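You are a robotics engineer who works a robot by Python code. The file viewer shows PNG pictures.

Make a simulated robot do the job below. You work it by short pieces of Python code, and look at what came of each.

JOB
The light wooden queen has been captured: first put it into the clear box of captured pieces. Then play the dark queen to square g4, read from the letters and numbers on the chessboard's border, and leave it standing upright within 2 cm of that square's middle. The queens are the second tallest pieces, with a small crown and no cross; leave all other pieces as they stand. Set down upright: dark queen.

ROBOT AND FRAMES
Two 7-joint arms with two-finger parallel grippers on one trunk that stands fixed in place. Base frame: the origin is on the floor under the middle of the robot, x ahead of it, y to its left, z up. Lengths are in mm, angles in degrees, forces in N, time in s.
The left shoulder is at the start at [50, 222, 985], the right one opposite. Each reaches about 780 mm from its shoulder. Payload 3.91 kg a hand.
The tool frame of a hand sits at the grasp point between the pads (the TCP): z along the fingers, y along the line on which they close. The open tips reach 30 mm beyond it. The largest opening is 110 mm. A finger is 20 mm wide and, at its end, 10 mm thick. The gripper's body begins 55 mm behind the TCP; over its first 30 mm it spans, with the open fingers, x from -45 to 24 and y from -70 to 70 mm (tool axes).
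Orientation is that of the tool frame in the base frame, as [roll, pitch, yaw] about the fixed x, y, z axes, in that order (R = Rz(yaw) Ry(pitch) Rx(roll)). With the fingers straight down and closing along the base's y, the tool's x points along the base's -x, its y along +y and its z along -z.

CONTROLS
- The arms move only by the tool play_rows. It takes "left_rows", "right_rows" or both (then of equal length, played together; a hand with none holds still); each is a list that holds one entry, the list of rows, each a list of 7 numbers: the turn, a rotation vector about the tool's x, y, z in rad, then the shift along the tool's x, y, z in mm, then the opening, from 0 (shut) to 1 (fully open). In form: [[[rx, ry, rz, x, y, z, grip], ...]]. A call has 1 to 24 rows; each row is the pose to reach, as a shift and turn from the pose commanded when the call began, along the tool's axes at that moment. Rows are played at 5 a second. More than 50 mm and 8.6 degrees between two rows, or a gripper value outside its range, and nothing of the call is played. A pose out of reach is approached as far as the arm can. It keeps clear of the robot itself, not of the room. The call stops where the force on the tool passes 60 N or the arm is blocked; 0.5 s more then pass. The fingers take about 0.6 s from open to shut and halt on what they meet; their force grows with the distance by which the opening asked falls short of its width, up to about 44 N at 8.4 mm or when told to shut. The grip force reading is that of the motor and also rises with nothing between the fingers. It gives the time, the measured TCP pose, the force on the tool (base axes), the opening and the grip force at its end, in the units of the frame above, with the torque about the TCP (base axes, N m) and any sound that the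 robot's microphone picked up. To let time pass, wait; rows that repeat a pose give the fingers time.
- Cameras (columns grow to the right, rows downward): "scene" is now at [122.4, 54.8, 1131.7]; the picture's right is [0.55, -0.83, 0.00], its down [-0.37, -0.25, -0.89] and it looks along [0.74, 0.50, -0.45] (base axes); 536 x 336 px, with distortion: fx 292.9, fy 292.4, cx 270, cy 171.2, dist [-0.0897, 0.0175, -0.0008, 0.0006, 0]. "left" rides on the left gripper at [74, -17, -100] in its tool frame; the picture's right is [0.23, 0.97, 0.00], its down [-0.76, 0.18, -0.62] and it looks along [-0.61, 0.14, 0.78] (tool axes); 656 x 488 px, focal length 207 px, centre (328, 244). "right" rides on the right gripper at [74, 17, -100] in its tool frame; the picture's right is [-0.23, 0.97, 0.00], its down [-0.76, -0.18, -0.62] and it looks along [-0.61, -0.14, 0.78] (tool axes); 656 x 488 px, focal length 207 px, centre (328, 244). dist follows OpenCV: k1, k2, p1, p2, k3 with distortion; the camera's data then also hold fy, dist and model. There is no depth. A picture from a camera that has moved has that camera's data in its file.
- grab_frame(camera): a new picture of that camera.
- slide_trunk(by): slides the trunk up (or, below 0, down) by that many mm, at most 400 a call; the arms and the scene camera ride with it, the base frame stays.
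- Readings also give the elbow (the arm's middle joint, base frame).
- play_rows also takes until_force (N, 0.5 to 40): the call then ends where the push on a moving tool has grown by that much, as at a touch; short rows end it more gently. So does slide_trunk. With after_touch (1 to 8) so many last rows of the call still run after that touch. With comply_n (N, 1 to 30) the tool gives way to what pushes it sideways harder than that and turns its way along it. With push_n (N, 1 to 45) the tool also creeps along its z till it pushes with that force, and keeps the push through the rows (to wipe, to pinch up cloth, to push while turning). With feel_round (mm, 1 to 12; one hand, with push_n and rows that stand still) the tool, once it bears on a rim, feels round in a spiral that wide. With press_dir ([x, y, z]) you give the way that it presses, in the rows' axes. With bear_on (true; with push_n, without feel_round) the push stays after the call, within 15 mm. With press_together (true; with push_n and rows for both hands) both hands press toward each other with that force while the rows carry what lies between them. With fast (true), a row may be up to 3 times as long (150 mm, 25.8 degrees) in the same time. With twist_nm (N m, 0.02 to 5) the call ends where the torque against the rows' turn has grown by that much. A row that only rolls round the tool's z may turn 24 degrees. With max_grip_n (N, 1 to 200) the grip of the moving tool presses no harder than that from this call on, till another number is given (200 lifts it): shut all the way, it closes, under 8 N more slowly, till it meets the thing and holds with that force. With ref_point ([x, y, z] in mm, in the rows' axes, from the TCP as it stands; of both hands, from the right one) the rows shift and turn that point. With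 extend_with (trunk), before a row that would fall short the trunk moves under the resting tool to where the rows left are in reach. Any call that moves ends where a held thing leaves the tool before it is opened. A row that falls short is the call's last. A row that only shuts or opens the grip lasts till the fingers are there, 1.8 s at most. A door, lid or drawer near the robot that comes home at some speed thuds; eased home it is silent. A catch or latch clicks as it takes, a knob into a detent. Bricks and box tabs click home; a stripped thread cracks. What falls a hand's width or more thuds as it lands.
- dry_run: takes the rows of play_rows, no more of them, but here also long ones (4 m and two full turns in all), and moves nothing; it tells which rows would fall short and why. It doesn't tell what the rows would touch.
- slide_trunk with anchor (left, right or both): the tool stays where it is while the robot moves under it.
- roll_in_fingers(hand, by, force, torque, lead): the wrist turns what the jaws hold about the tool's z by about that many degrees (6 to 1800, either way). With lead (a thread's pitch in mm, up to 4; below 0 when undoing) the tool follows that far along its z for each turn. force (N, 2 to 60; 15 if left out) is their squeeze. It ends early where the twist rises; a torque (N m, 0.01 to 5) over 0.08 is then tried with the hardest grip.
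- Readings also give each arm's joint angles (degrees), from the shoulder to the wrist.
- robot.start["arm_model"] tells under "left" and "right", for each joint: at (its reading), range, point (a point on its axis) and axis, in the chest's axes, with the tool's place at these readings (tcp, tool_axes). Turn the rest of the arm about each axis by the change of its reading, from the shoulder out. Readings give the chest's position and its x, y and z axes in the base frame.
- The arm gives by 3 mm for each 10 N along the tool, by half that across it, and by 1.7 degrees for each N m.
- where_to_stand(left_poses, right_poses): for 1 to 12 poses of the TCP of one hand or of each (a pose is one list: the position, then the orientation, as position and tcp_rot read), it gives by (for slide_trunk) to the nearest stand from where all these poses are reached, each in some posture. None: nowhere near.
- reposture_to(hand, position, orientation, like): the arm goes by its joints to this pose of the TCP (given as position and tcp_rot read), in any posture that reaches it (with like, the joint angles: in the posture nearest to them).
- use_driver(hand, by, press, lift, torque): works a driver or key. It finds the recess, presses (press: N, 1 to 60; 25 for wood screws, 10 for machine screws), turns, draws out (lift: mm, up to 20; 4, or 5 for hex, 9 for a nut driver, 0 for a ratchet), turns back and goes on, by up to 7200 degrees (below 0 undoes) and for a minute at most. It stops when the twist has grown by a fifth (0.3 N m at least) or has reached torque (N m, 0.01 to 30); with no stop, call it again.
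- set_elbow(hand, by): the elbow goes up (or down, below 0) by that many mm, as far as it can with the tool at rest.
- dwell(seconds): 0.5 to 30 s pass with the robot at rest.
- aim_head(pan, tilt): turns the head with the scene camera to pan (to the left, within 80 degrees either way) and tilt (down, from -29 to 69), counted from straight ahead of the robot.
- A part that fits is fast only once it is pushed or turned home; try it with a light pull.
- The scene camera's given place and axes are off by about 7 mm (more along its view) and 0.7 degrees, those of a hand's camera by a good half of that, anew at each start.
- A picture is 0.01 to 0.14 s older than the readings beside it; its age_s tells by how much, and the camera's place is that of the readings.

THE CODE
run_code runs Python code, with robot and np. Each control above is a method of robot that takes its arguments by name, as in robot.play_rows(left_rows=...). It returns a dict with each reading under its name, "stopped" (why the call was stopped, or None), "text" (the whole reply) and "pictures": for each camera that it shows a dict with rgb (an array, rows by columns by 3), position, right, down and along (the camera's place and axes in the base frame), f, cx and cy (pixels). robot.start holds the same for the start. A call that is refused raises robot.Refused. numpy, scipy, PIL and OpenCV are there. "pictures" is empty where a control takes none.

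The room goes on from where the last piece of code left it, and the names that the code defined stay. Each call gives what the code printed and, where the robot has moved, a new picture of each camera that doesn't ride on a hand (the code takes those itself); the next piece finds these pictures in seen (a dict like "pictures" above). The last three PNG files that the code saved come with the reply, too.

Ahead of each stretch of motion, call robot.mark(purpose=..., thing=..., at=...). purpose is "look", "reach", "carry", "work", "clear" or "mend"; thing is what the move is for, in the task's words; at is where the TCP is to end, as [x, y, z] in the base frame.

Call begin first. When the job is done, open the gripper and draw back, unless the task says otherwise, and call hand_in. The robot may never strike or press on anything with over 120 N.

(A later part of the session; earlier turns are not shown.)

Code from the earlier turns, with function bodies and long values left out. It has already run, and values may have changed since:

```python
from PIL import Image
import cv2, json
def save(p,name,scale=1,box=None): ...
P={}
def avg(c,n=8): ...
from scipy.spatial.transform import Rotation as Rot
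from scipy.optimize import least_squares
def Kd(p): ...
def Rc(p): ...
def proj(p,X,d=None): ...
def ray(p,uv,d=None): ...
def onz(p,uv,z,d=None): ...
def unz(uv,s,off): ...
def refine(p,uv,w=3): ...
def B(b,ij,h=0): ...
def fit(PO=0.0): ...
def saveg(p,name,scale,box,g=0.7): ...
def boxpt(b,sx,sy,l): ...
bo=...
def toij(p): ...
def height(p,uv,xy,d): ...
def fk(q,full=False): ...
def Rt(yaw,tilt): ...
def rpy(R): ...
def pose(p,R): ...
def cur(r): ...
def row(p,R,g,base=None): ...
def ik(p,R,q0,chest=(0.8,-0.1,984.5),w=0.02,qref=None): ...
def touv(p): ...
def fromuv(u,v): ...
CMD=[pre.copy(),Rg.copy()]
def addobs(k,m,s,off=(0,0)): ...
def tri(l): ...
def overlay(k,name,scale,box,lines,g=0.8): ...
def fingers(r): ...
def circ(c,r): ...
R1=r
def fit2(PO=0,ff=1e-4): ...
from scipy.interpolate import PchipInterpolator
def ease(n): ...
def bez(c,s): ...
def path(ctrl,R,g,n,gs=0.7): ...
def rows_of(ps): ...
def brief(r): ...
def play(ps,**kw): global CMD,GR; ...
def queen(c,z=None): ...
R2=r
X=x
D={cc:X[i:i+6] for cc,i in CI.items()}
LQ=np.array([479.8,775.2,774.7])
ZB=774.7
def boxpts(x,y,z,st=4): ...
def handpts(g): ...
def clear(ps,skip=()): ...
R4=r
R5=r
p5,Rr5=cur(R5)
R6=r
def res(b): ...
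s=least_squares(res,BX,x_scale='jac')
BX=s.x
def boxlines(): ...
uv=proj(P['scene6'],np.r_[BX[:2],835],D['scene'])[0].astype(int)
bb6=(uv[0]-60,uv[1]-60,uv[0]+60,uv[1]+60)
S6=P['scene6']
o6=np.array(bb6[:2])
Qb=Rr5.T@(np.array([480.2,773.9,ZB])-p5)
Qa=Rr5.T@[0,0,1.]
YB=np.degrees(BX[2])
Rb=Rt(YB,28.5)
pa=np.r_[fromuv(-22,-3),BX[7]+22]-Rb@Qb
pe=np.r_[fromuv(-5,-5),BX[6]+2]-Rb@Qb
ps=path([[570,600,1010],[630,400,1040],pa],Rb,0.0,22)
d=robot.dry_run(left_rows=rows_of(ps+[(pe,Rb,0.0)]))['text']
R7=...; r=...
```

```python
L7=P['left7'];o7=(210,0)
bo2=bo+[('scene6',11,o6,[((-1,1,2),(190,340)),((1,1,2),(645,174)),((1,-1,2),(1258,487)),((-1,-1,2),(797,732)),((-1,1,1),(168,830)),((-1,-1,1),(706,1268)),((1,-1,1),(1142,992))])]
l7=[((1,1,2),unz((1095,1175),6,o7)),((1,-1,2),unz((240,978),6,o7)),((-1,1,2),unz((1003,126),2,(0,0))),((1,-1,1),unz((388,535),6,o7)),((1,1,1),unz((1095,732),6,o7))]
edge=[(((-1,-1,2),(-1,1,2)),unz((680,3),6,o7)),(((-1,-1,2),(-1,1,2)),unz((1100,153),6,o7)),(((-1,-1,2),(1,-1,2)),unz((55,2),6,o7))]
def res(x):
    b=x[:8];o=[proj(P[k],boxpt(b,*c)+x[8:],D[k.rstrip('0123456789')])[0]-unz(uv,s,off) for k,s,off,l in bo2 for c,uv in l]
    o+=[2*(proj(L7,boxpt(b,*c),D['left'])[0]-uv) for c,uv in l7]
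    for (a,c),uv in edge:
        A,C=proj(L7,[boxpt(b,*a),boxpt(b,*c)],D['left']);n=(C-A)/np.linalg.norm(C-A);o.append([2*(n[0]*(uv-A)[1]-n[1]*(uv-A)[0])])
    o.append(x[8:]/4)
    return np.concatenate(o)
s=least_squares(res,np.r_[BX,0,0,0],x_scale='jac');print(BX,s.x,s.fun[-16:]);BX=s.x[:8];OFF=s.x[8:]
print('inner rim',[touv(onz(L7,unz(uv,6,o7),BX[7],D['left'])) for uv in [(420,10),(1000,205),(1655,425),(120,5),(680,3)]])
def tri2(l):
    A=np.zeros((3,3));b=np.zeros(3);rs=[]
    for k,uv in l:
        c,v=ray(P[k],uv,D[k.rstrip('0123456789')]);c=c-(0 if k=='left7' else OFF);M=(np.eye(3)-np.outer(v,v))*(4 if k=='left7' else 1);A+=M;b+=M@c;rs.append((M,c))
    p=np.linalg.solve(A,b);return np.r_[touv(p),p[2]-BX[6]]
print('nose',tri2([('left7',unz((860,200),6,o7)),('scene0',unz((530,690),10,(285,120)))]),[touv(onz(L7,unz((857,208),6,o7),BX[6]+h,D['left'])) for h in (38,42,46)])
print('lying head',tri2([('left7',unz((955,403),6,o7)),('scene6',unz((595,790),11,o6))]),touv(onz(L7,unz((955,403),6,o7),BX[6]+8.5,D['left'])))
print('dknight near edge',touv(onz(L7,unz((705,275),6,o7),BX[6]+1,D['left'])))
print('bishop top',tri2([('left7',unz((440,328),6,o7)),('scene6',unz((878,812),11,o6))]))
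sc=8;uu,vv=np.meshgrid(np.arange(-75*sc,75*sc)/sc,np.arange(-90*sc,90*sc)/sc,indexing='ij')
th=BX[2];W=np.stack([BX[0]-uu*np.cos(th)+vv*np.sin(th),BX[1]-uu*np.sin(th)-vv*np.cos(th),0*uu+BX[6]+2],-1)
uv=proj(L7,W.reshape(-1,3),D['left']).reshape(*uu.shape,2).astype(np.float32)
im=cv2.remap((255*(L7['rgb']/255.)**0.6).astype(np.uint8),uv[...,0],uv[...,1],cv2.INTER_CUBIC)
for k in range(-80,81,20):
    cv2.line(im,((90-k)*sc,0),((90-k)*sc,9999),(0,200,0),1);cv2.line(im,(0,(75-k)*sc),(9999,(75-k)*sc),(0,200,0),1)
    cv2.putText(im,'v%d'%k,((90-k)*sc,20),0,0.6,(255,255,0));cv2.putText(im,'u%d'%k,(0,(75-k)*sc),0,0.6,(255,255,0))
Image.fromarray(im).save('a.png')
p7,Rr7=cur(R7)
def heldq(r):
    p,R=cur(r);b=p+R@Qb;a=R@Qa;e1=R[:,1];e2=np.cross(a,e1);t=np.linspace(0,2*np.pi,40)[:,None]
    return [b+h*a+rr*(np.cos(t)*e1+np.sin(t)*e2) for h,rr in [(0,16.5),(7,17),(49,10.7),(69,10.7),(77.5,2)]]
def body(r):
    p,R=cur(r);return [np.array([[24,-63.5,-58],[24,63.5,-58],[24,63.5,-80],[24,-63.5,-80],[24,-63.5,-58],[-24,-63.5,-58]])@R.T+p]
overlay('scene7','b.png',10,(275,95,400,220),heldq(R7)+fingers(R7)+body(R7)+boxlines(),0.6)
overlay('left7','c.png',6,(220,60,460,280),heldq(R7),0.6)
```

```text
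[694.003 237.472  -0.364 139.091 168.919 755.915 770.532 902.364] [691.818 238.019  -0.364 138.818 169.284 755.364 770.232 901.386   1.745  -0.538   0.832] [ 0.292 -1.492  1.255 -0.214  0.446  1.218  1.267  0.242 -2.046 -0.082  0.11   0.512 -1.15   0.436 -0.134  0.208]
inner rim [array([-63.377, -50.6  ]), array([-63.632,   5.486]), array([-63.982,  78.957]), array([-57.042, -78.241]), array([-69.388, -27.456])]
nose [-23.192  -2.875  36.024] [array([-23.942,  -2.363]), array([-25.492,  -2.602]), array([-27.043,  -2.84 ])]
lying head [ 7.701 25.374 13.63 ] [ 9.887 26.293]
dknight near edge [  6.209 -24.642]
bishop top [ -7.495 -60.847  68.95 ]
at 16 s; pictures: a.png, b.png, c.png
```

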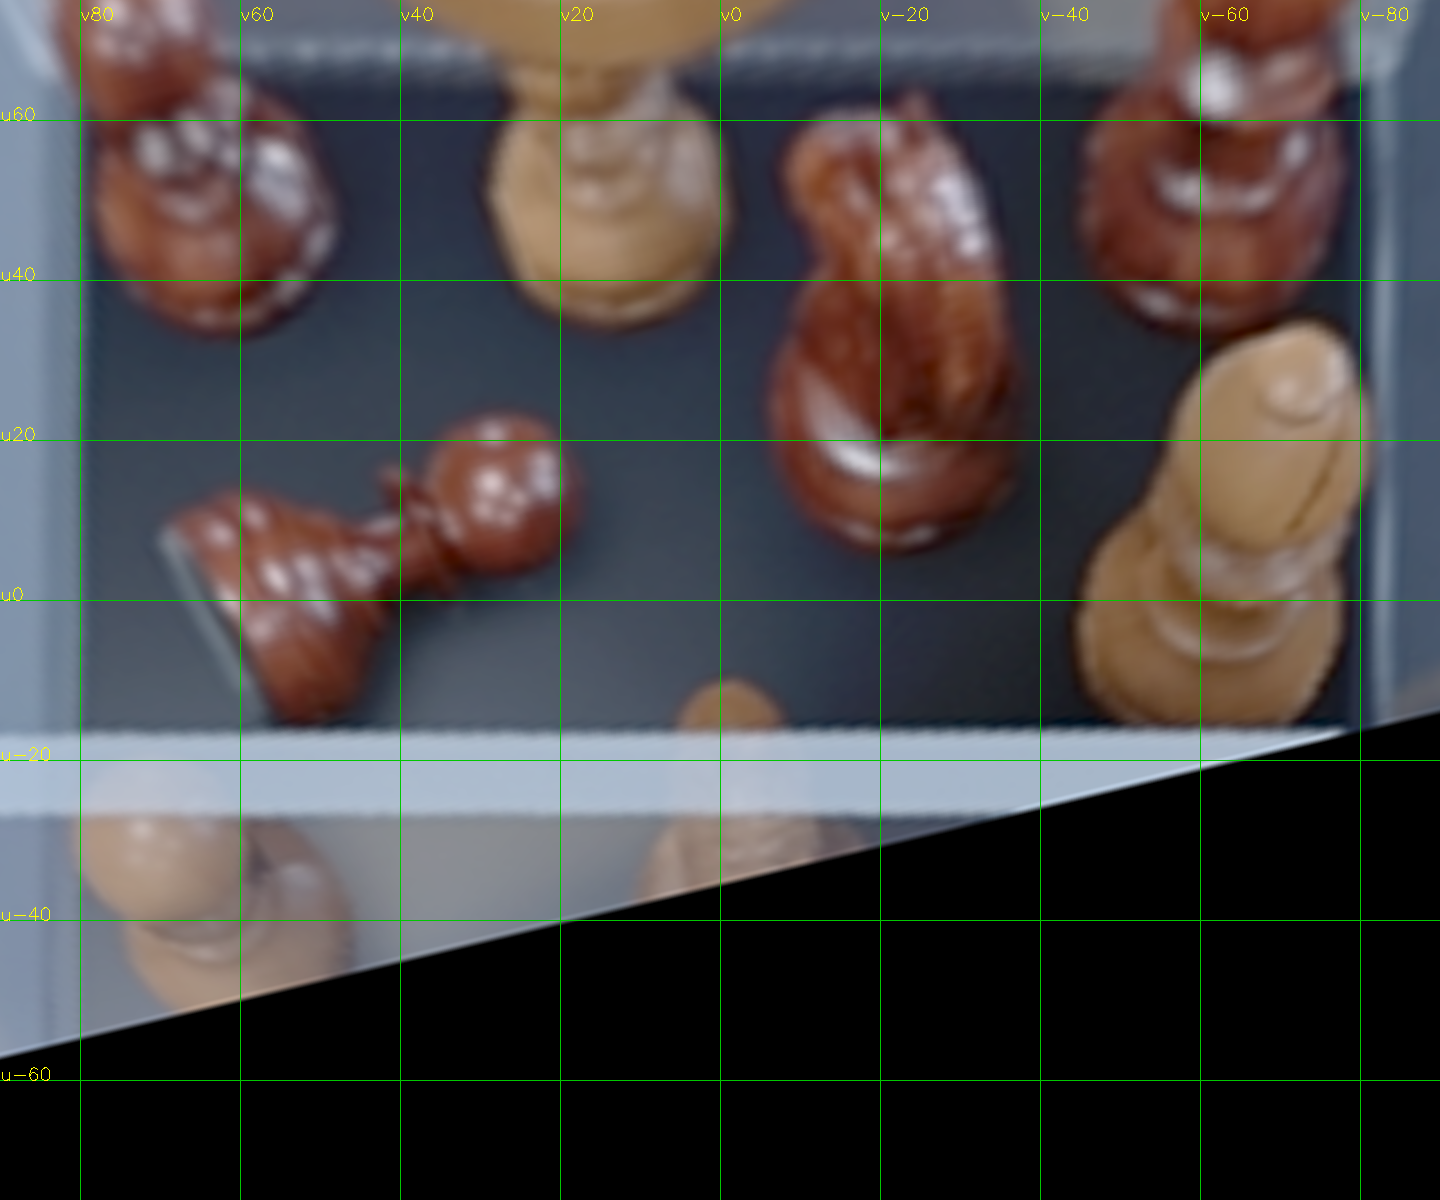

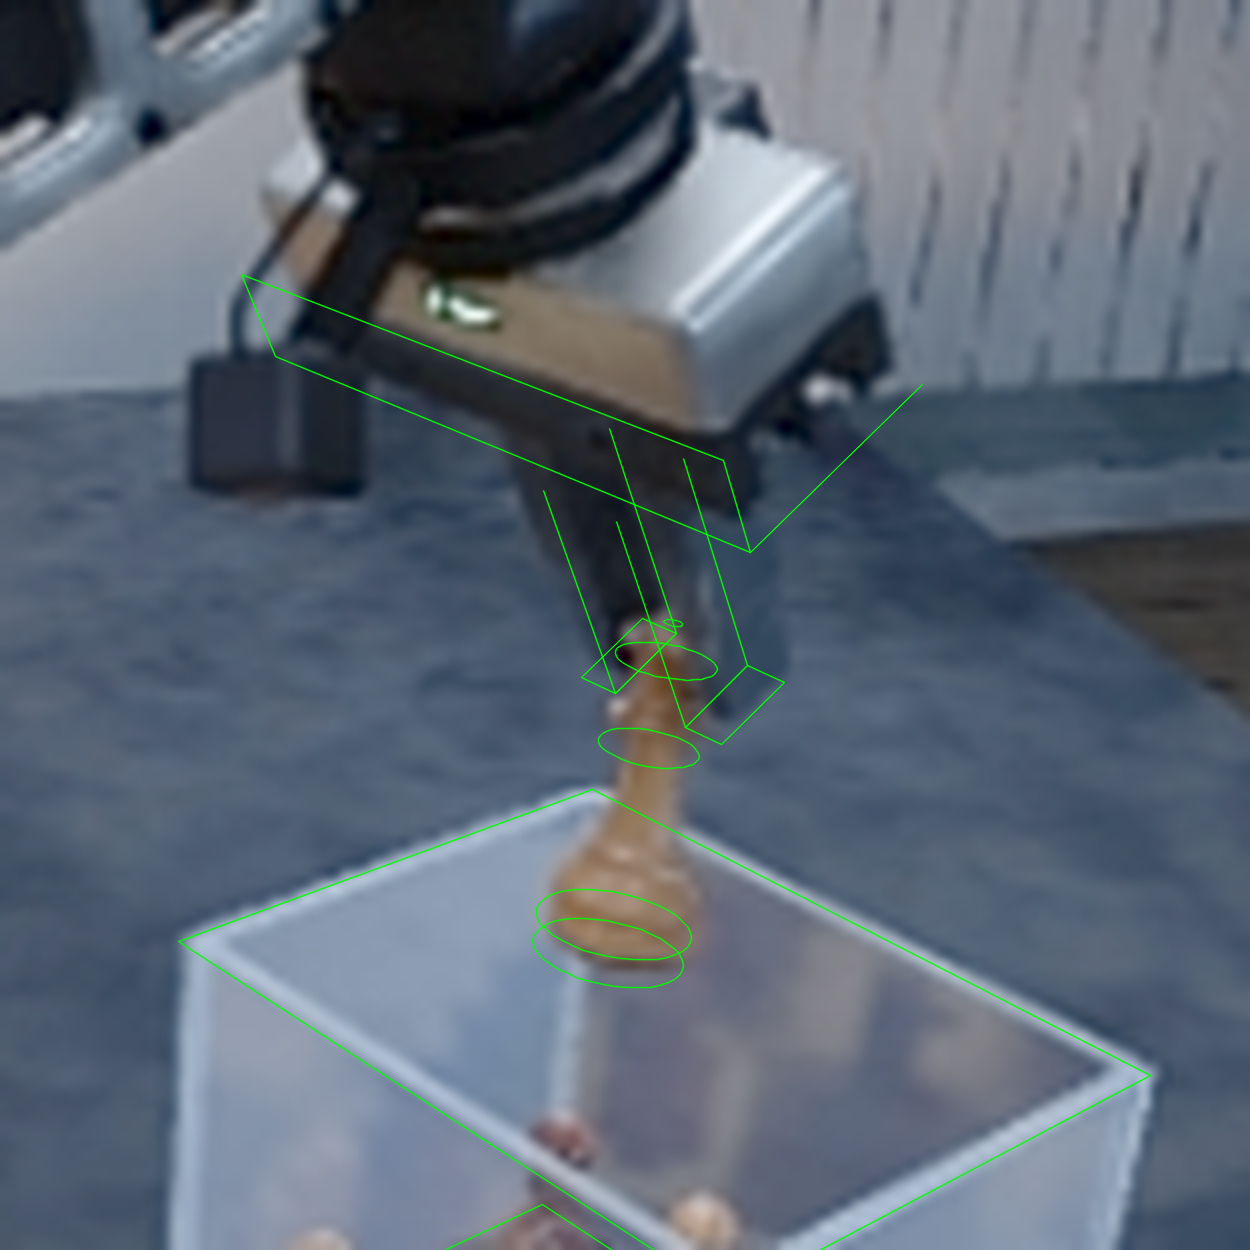

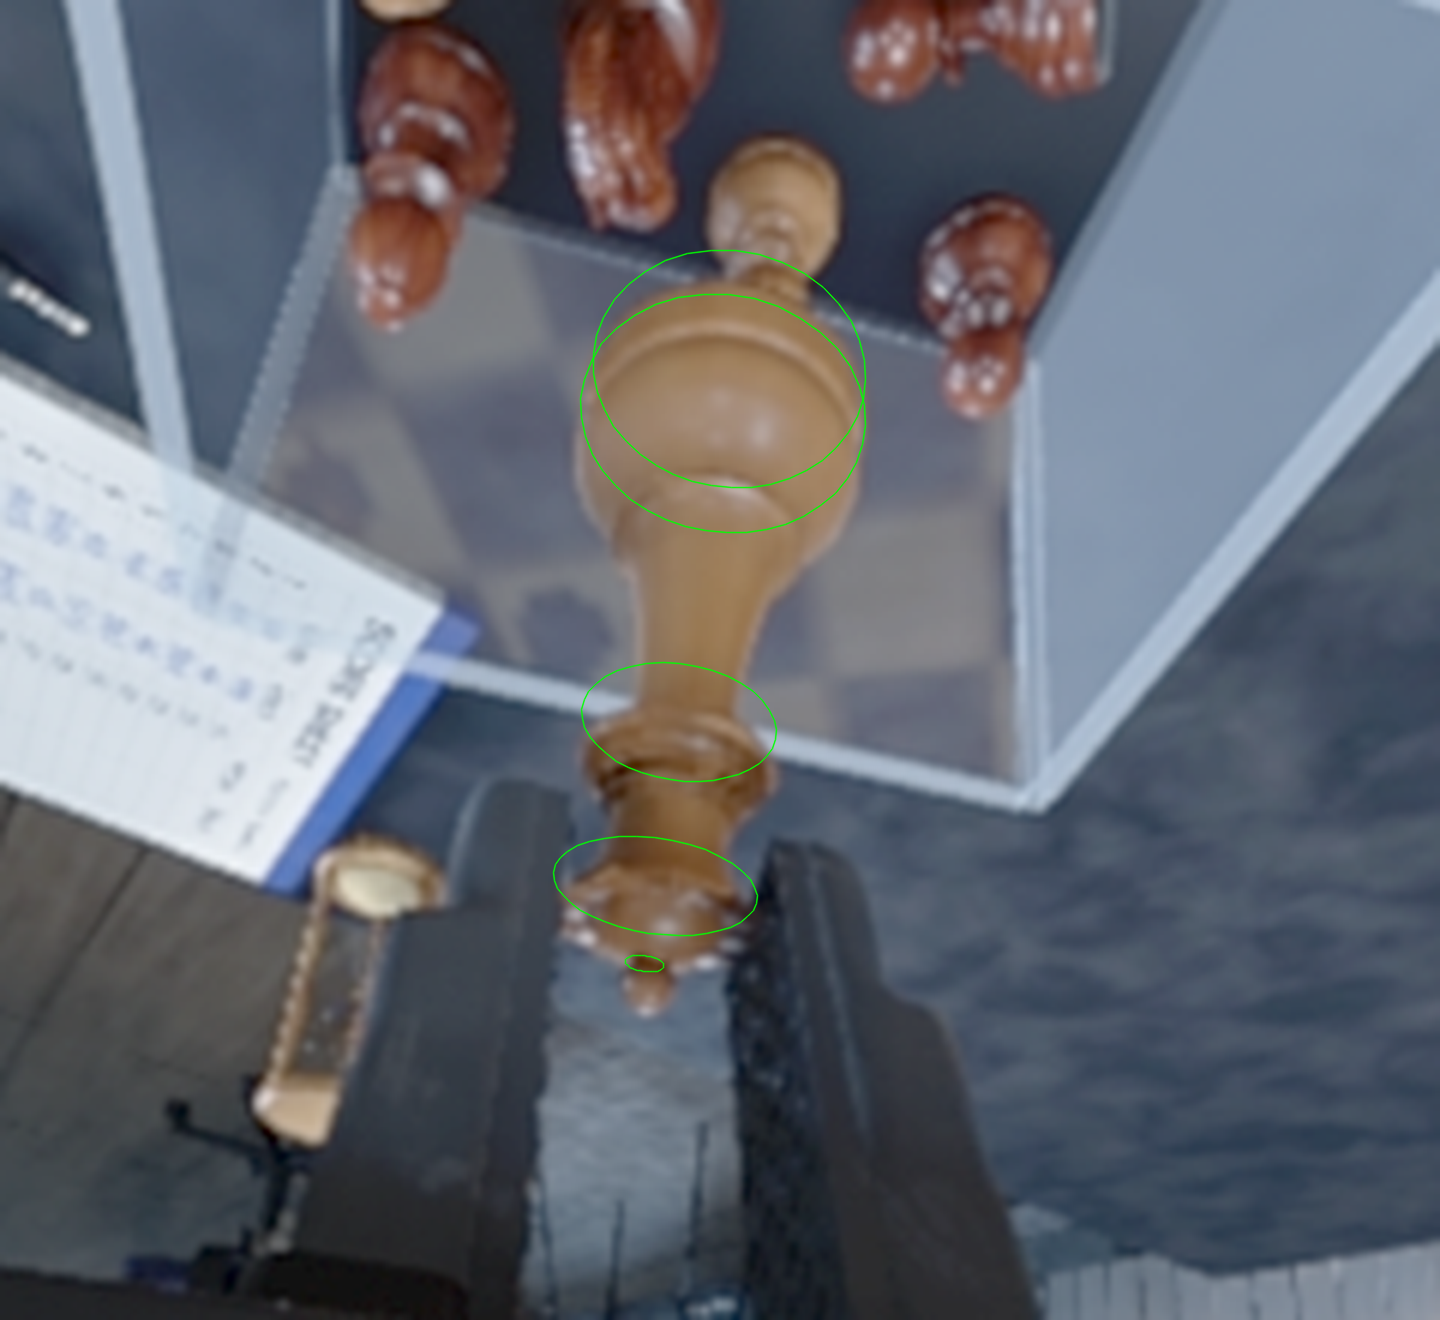

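```python
p0,Rr0=cur(robot.start);L0=P['left0']
CT_R=Rr0.T@Rc(L0);CT_p=Rr0.T@(L0['position']-p0)
def fromcam(p,w=20):
    R=Rc(p)@CT_R.T;return {'left_position':p['position']-R@CT_p,'left_tcp_rot':rpy(R),'left_grip_width':w}
for k,r_ in [('left1',R1),('left2',R2),('left4',R4),('left5',R5),('left6',R6),('left7',R7)]:
    f=fromcam(P[k]);print(k,f['left_position'],f['left_tcp_rot'],r_['left_position'],r_['left_tcp_rot'])
print(CMD[0],P['scene6']['position'],P['scene7']['position'],P['scene0']['position'])
f=fromcam(P['left7'])
overlay('scene7','b.png',10,(275,95,400,220),heldq(f)+fingers(f)+body(f)+boxlines(),0.6)
overlay('left7','c.png',6,(220,60,460,280),heldq(f),0.6)
```

```text
left1 [461.387 651.168 948.939] [ 179.741   20.116 -137.902] [463.0, 650.8, 950.4] [-180.0, 20.2, -138.0]
left2 [490.088 671.851 861.525] [ 179.786   20.83  -137.843] [490.2, 670.8, 862.2] [-180.0, 21.0, -138.0]
left4 [471.212 766.159 860.857] [ 179.887   34.362 -127.756] [471.8, 766.1, 861.3] [-180.0, 34.5, -127.9]
left5 [473.001 766.352 860.764] [ 179.887   34.414 -127.792] [473.6, 765.9, 863.0] [-180.0, 34.4, -127.9]
left6 [472.612 765.687 980.668] [ 179.955   34.473 -127.728] [474.9, 765.5, 981.4] [-180.0, 34.4, -127.9]
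left7 [ 673.054  244.755 1012.823] [179.796  28.516 159.058] [670.6, 243.6, 1012.7] [179.9, 28.7, 159.0]
[ 671.326  243.216 1013.262] [ 122.5   54.8 1252.2] [ 122.4   54.8 1251.2] [ 122.4   54.8 1131.7]
at 16 s; pictures: b.png, c.png
```

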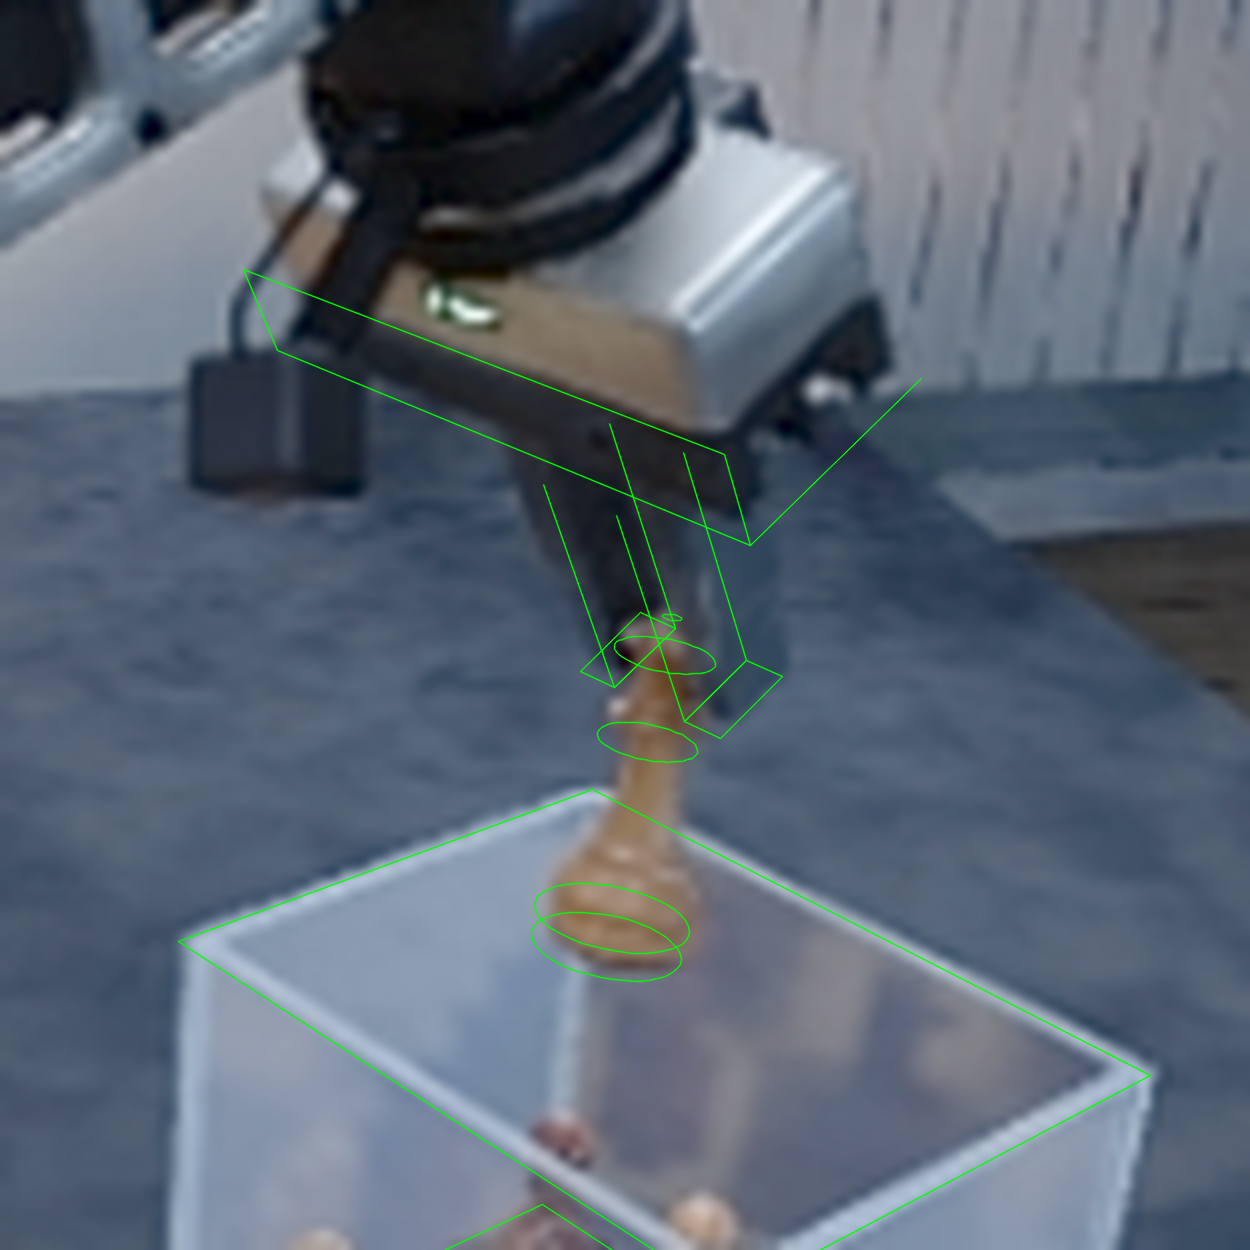

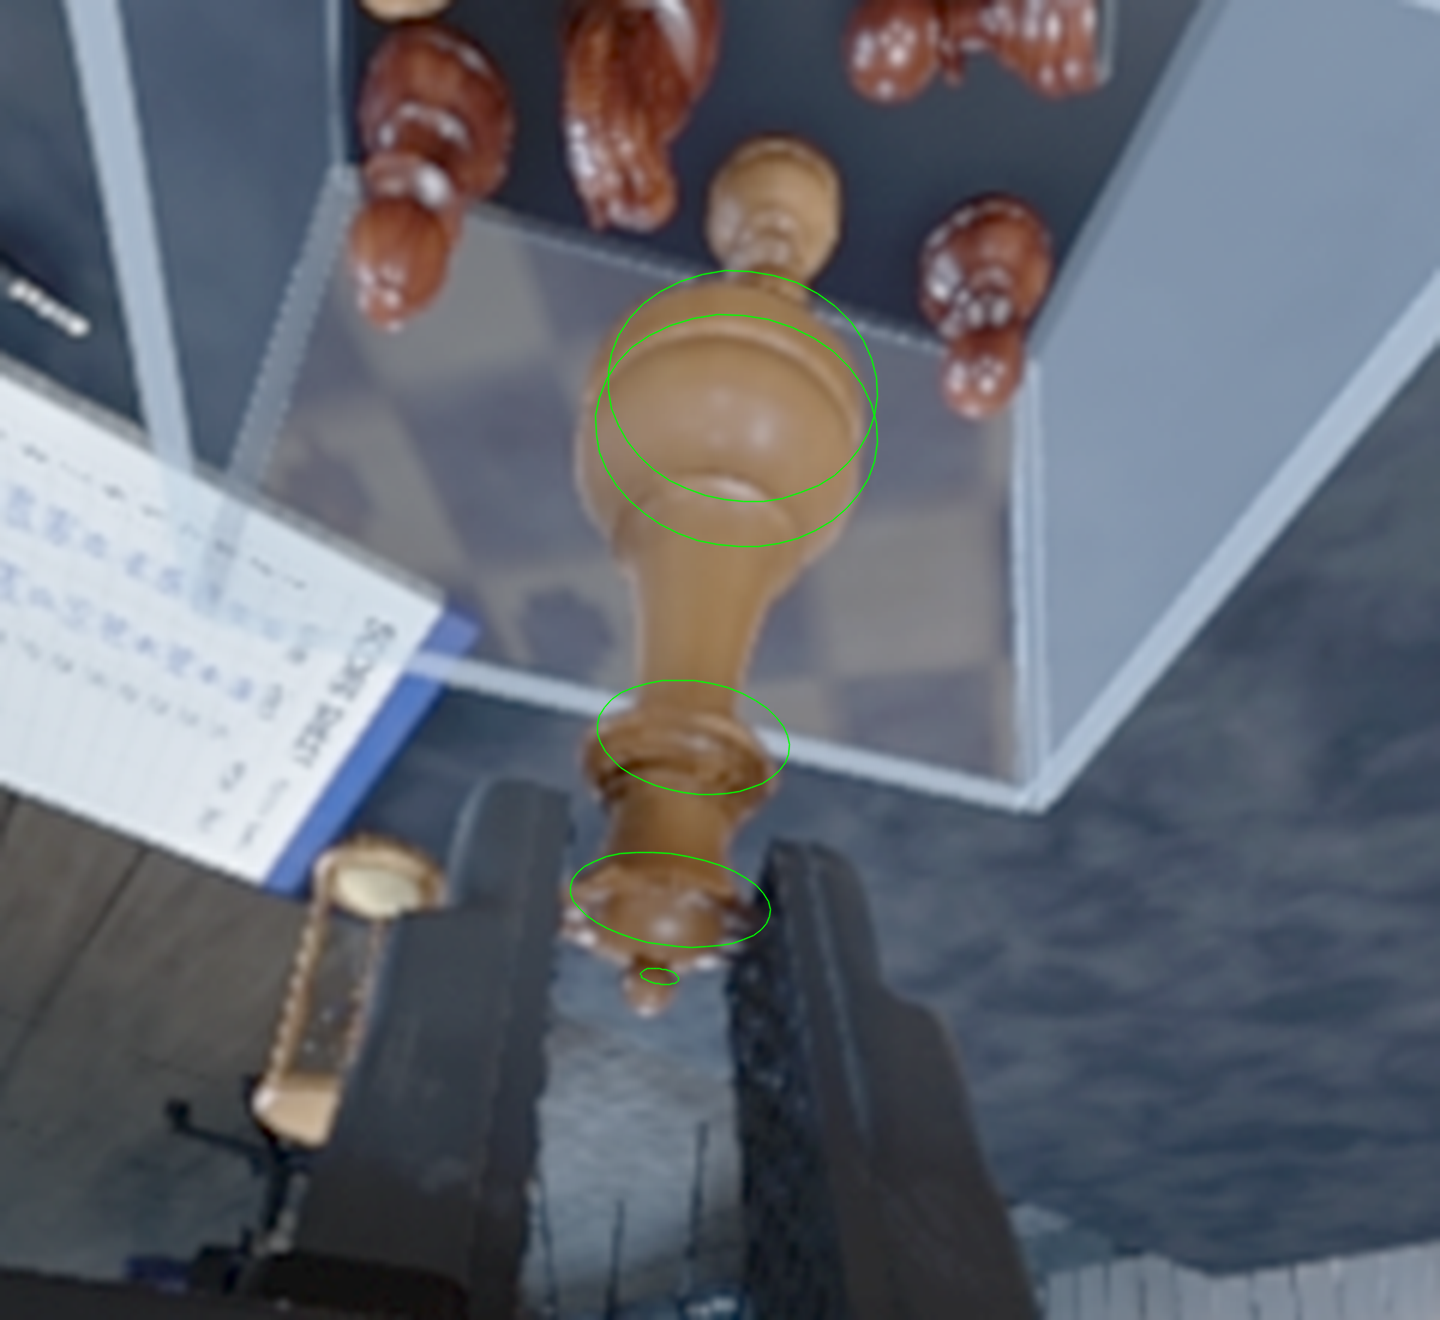

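```python
def pnp(k,ijs,w=4):
    ij=np.array(ijs,float);W=B(X,ij);uv0=proj(P[k],W,D['left']);uv=refine(P[k],refine(P[k],uv0,6),w)
    s=least_squares(lambda d:(proj(P[k],W,d)-uv).ravel(),D['left'],x_scale='jac',loss='soft_l1',f_scale=0.3)
    print(k,s.x[:3]-D['left'][:3],np.degrees(s.x[3:]-D['left'][3:]),s.fun.round(1));return s.x
d5=pnp('left5',[(3,5),(2,5),(1,5),(1,4),(3,6),(5,6),(5,7),(3,7),(4,6)])
L5=P['left5']
# silhouette points of the base in left5
sil=[unz(v,6,(220,60)) for v in [(728,279),(660,297),(610,350),(580,440),(800,305),(850,365),(868,440)]]
def silres(c):
    pts=np.vstack([proj(L5,circ([c[0],c[1],X[2]+h],c[2]+dr),d5) for h,dr in[(0.7,0),(4,0),(9,-0.5)]]).astype(np.float32)
    hull=cv2.convexHull(pts*100);return [cv2.pointPolygonTest(hull,(float(u*100),float(v*100)),True)/100 for u,v in sil]
s=least_squares(silres,[480,774,17],diff_step=1e-3);print(s.x,s.fun)
Rt5=Rc(L5)@Rot.from_rotvec(d5[3:]).as_matrix();ct5=L5['position']+Rc(L5)@d5[:3]
qb_c=Rt5.T@(np.r_[s.x[:2],X[2]]-ct5);qa_c=Rt5.T@[0,0,1.]
CR=CT_R@Rot.from_rotvec(D['left'][3:]).as_matrix();Cp=CT_p+CT_R@D['left'][:3]
print('old',Qb,Qa);Qb=Cp+CR@qb_c;Qa=CR@qa_c;print('new',Qb,Qa)
f=fromcam(P['left7']);pf,Rf=cur(f);b=pf+Rf@Qb;print(touv(b),b[2]-BX[6],Rf@Qa)
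overlay('left7','c.png',6,(220,60,460,280),heldq(f),0.6)
dl=np.r_[fromuv(-1,5),BX[6]+72]-b;print(dl)
if np.linalg.norm(Qb-[41.3,-0.3,78.7])<7:
    r=play(path([CMD[0]+dl*[0.9,0.9,0.3],CMD[0]+dl],Rb,0.0,8));R8=r
    P['left8']=avg('left');P['scene8']=avg('scene');f=fromcam(P['left8'])
    ob=[circ(np.r_[fromuv(u,v),BX[6]+h],rr) for u,v,h,rr in [(-41,-4.3,1,15),(21.5,-21.5,1,15),(10,26.3,8.5,8.3),(-5,-60.5,1,15.5),(-42,60,1,13.5),(-5.5,1.5,0,17)]]
    overlay('left8','a.png',5,(180,0,520,240),heldq(f)+boxlines()+ob,0.6)
    overlay('scene8','b.png',9,(275,125,400,275),heldq(f)+body(f)+boxlines(),0.6)
```

```text
left5 [0.436 1.455 0.942] [ 0.139  0.026 -0.001] [-0.1 -0.2  0.2  0.1  0.1  0.2 -0.2 -0.1  0.1  0.2 -0.1  0.  -0.  -0.2  0.1 -0.2  0.1  0.2]
[480.654 775.173  16.91 ] [-1.007 -0.013  1.294 -0.844 -0.077  1.102 -0.529]
old [41.333 -0.294 78.715] [-0.565 -0.    -0.825]
new [39.914 -1.58  77.306] [-0.563  0.001 -0.826]
[-18.097  -1.694] 155.6039368247732 [ 0.093 -0.037  0.995]
[ 18.36    0.169 -83.604]
{'stopped': None, 't': 18.3, 'left_position': [689.7, 243.2, 929.1], 'left_tcp_rot': [180.0, 28.5, 159.1], 'left_force': [-0.5, -0.1, 0.1], 'left_ft_torque': [-0.01, -0.02, 0.02], 'left_grip_width': 20.0, 'left_gripper_force': 13.1, 'left_joint angles': [78.8, 24.8, -61.4, 44.1, 68.7, -70.3, -6.3], 'left_elbow': [324.5, 328.6, 1060.8], "left joints allow a turn about the tool's z of": [160.0, -180.0], 'chest position': [0.9, 0.0, 1106.3]}
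off [ 0.014 -0.185 -0.558]
at 18 s; pictures: scene, c.png, a.png, b.png
```

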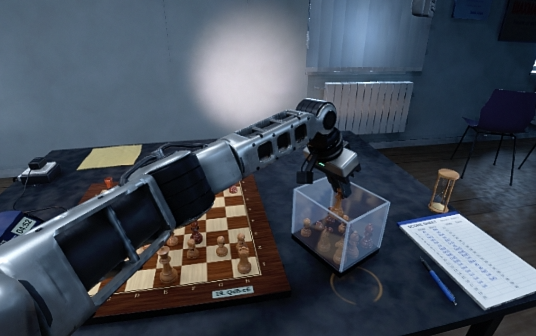

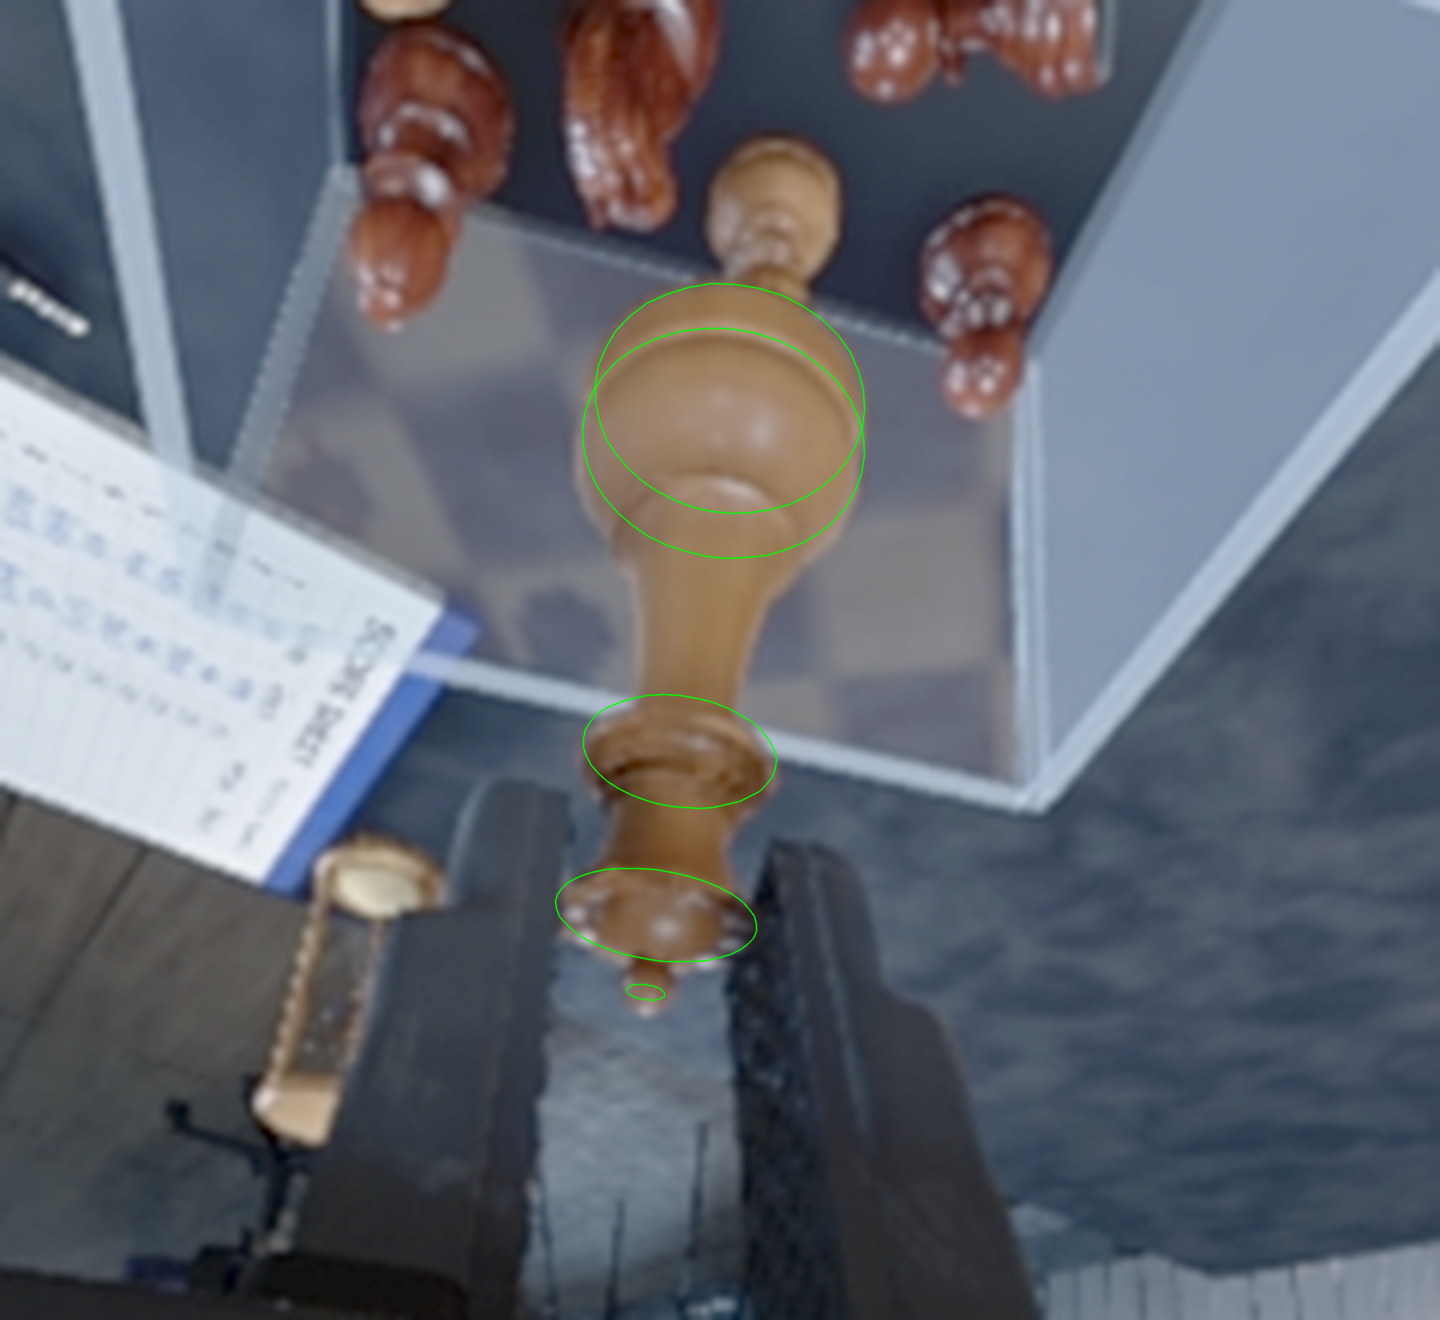

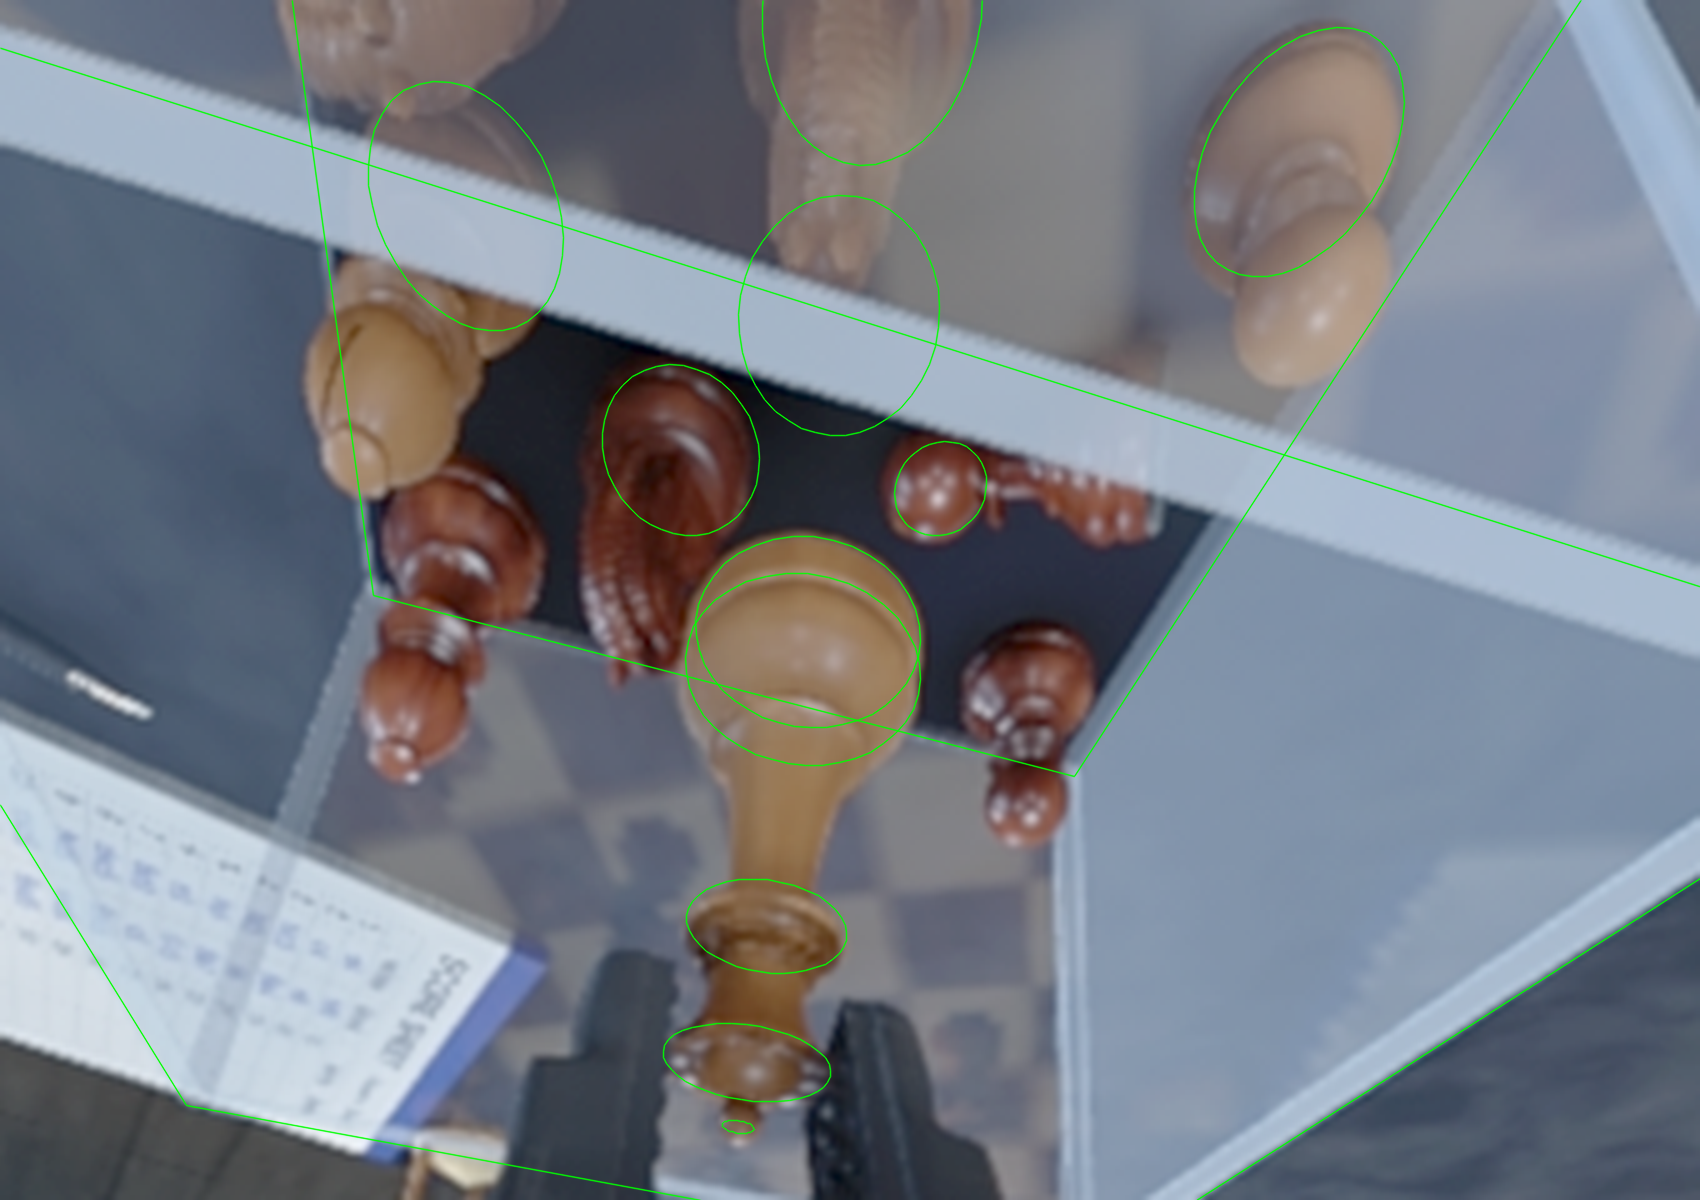

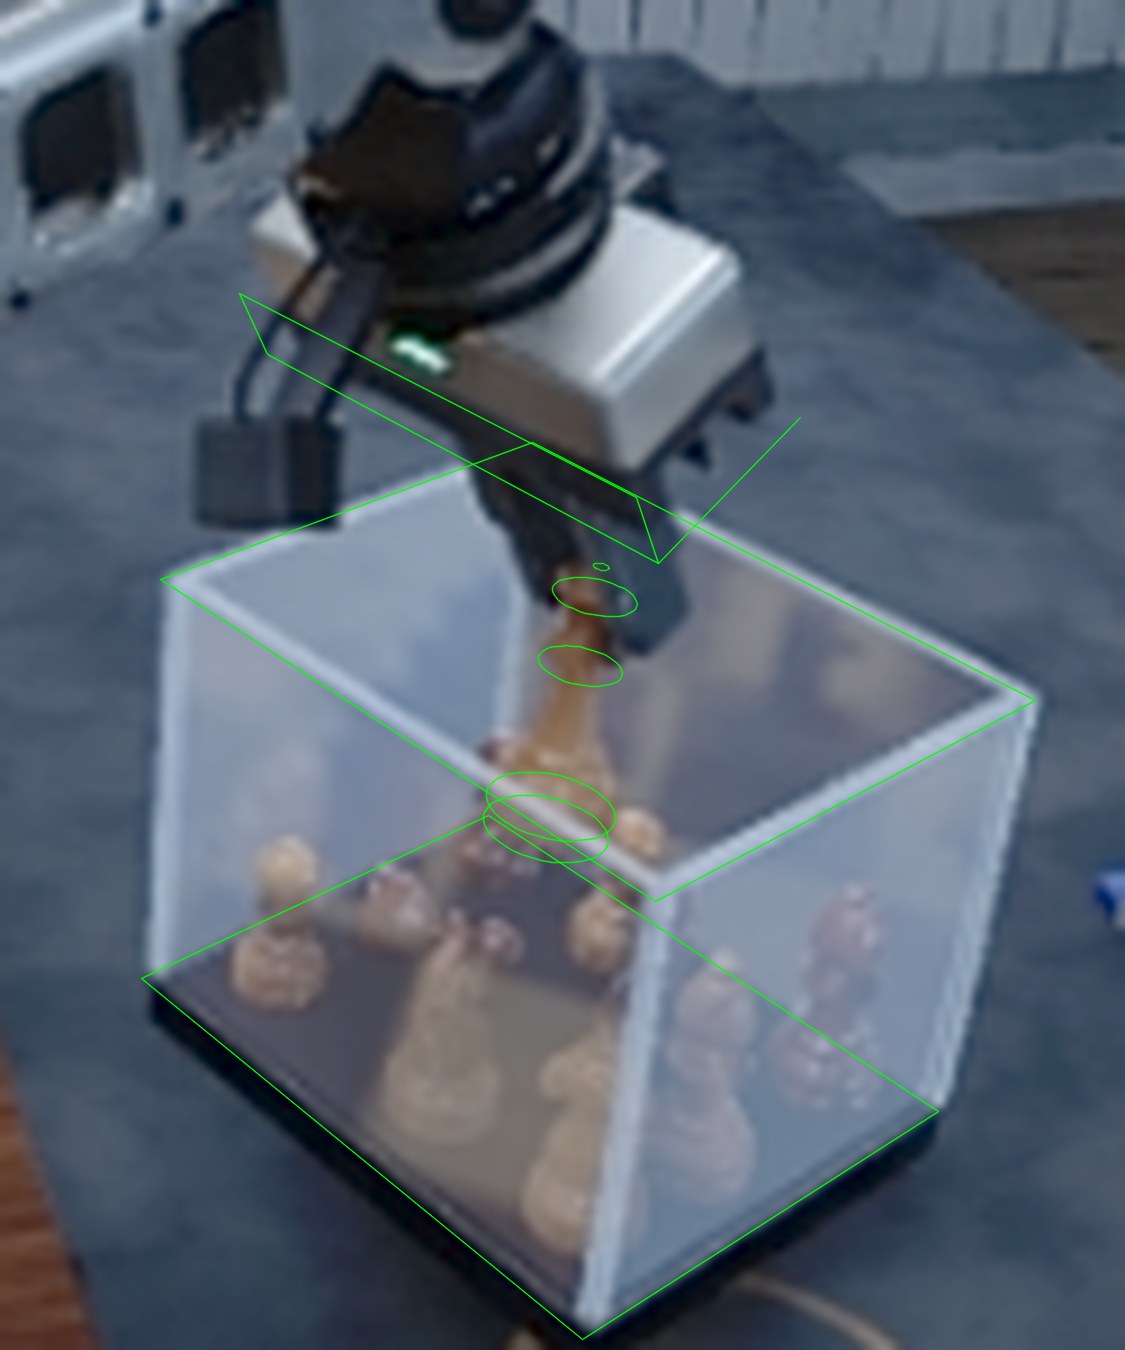

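```python
pf,Rf=cur(f);b=pf+Rf@Qb;print(touv(b),b[2]-BX[6]);h0=b[2]-BX[6];u0,v0=touv(b)
I=PchipInterpolator([-10,6,13,24,45,h0],[[-6,0.7],[-6,0.7],[-5.3,1.0],[-2.5,3],[-1.5,4],[u0,v0]])
hs=list(np.linspace(h0,10,14)[1:])+[7,5,3.6,2.4,1.2,0,-1.2,-2.4,-3.6]
OFFB=CMD[0]-b
ps=[(np.r_[fromuv(*I(h)),BX[6]+h]+OFFB,Rb,0.0) for h in hs]
robot.mark(purpose='carry',thing='light wooden queen',at=[float(v) for v in ps[-5][0]])
r=play(ps,until_force=2.5);R9=r
P['left9']=avg('left');P['scene9']=avg('scene');f=fromcam(P['left9']);pf,Rf=cur(f);b=pf+Rf@Qb;print(touv(b),b[2]-BX[6])
overlay('left9','a.png',4,(140,0,560,320),heldq(f)[:1]+ob,0.6)
saveg(P['scene9'],'b.png',9,(275,135,400,275),0.6)
```

```text
[-1.478  3.372] 71.40876785316505
{'stopped': "stopped in row 20 (left hand): the force on the tool changed by as much as was asked; the commanded pose now lies on the row's line, as far along as the tool got", 't': 22.9, 'left_position': [684.0, 241.4, 859.9], 'left_tcp_rot': [180.0, 28.6, 159.1], 'left_force': [0.4, 0.3, 1.1], 'left_ft_torque': [0.0, 0.0, -0.01], 'left_grip_width': 20.0, 'left_gripper_force': 13.1, 'left_joint angles': [71.5, 24.8, -61.1, 44.3, 66.8, -63.5, -6.8], 'left_elbow': [313.3, 330.8, 1026.0], "left joints allow a turn about the tool's z of": [160.0, -180.0], 'chest position': [0.7, 0.0, 1106.3]}
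off [-0.509 -1.097  5.251]
t: 22.9
left_position: [684.0, 241.4, 859.9]
left_tcp_rot: [180.0, 28.6, 159.1]
left_force: [0.4, 0.3, 1.1]
left_ft_torque: [0.0, 0.0, -0.01]
left_grip_width: 20.0
left_gripper_force: 13.1
left_joint angles: [71.5, 24.8, -61.1, 44.3, 66.8, -63.5, -6.8]
left_elbow: [313.3, 330.8, 1026.0]
right_position: [341.0, 27.4, 1281.4]
right_tcp_rot: [179.9, 0.0, -179.9]
right_force: [-1.0, 0.3, -0.2]
right_ft_torque: [-0.01, 0.02, -0.01]
right_grip_width: 110.0
right_gripper_force: 0.0
right_joint angles: [140.8, 0.6, -88.4, 58.6, -44.3, 115.1, -110.5]
right_elbow: [236.8, -204.3, 1336.0]
left joints allow a turn about the tool's z of: [160.0, -180.0]
trunk travel left (down, up): [-347.0, 136.0]
chest position: [0.7, 0.0, 1106.3]
chest axes: [[1.0, 0.0, 0.0001], [0.0, 1.0, 0.0], [-0.0001, 0.0, 1.0]]
head pan, tilt: [33.6, 26.6]
stopped in row 20 (left hand): the force on the tool changed by as much as was asked; the commanded pose now lies on the row's line, as far along as the tool got
[-8.218  1.144] 2.5314501402549467
at 23 s; pictures: scene, a.png, b.png
```

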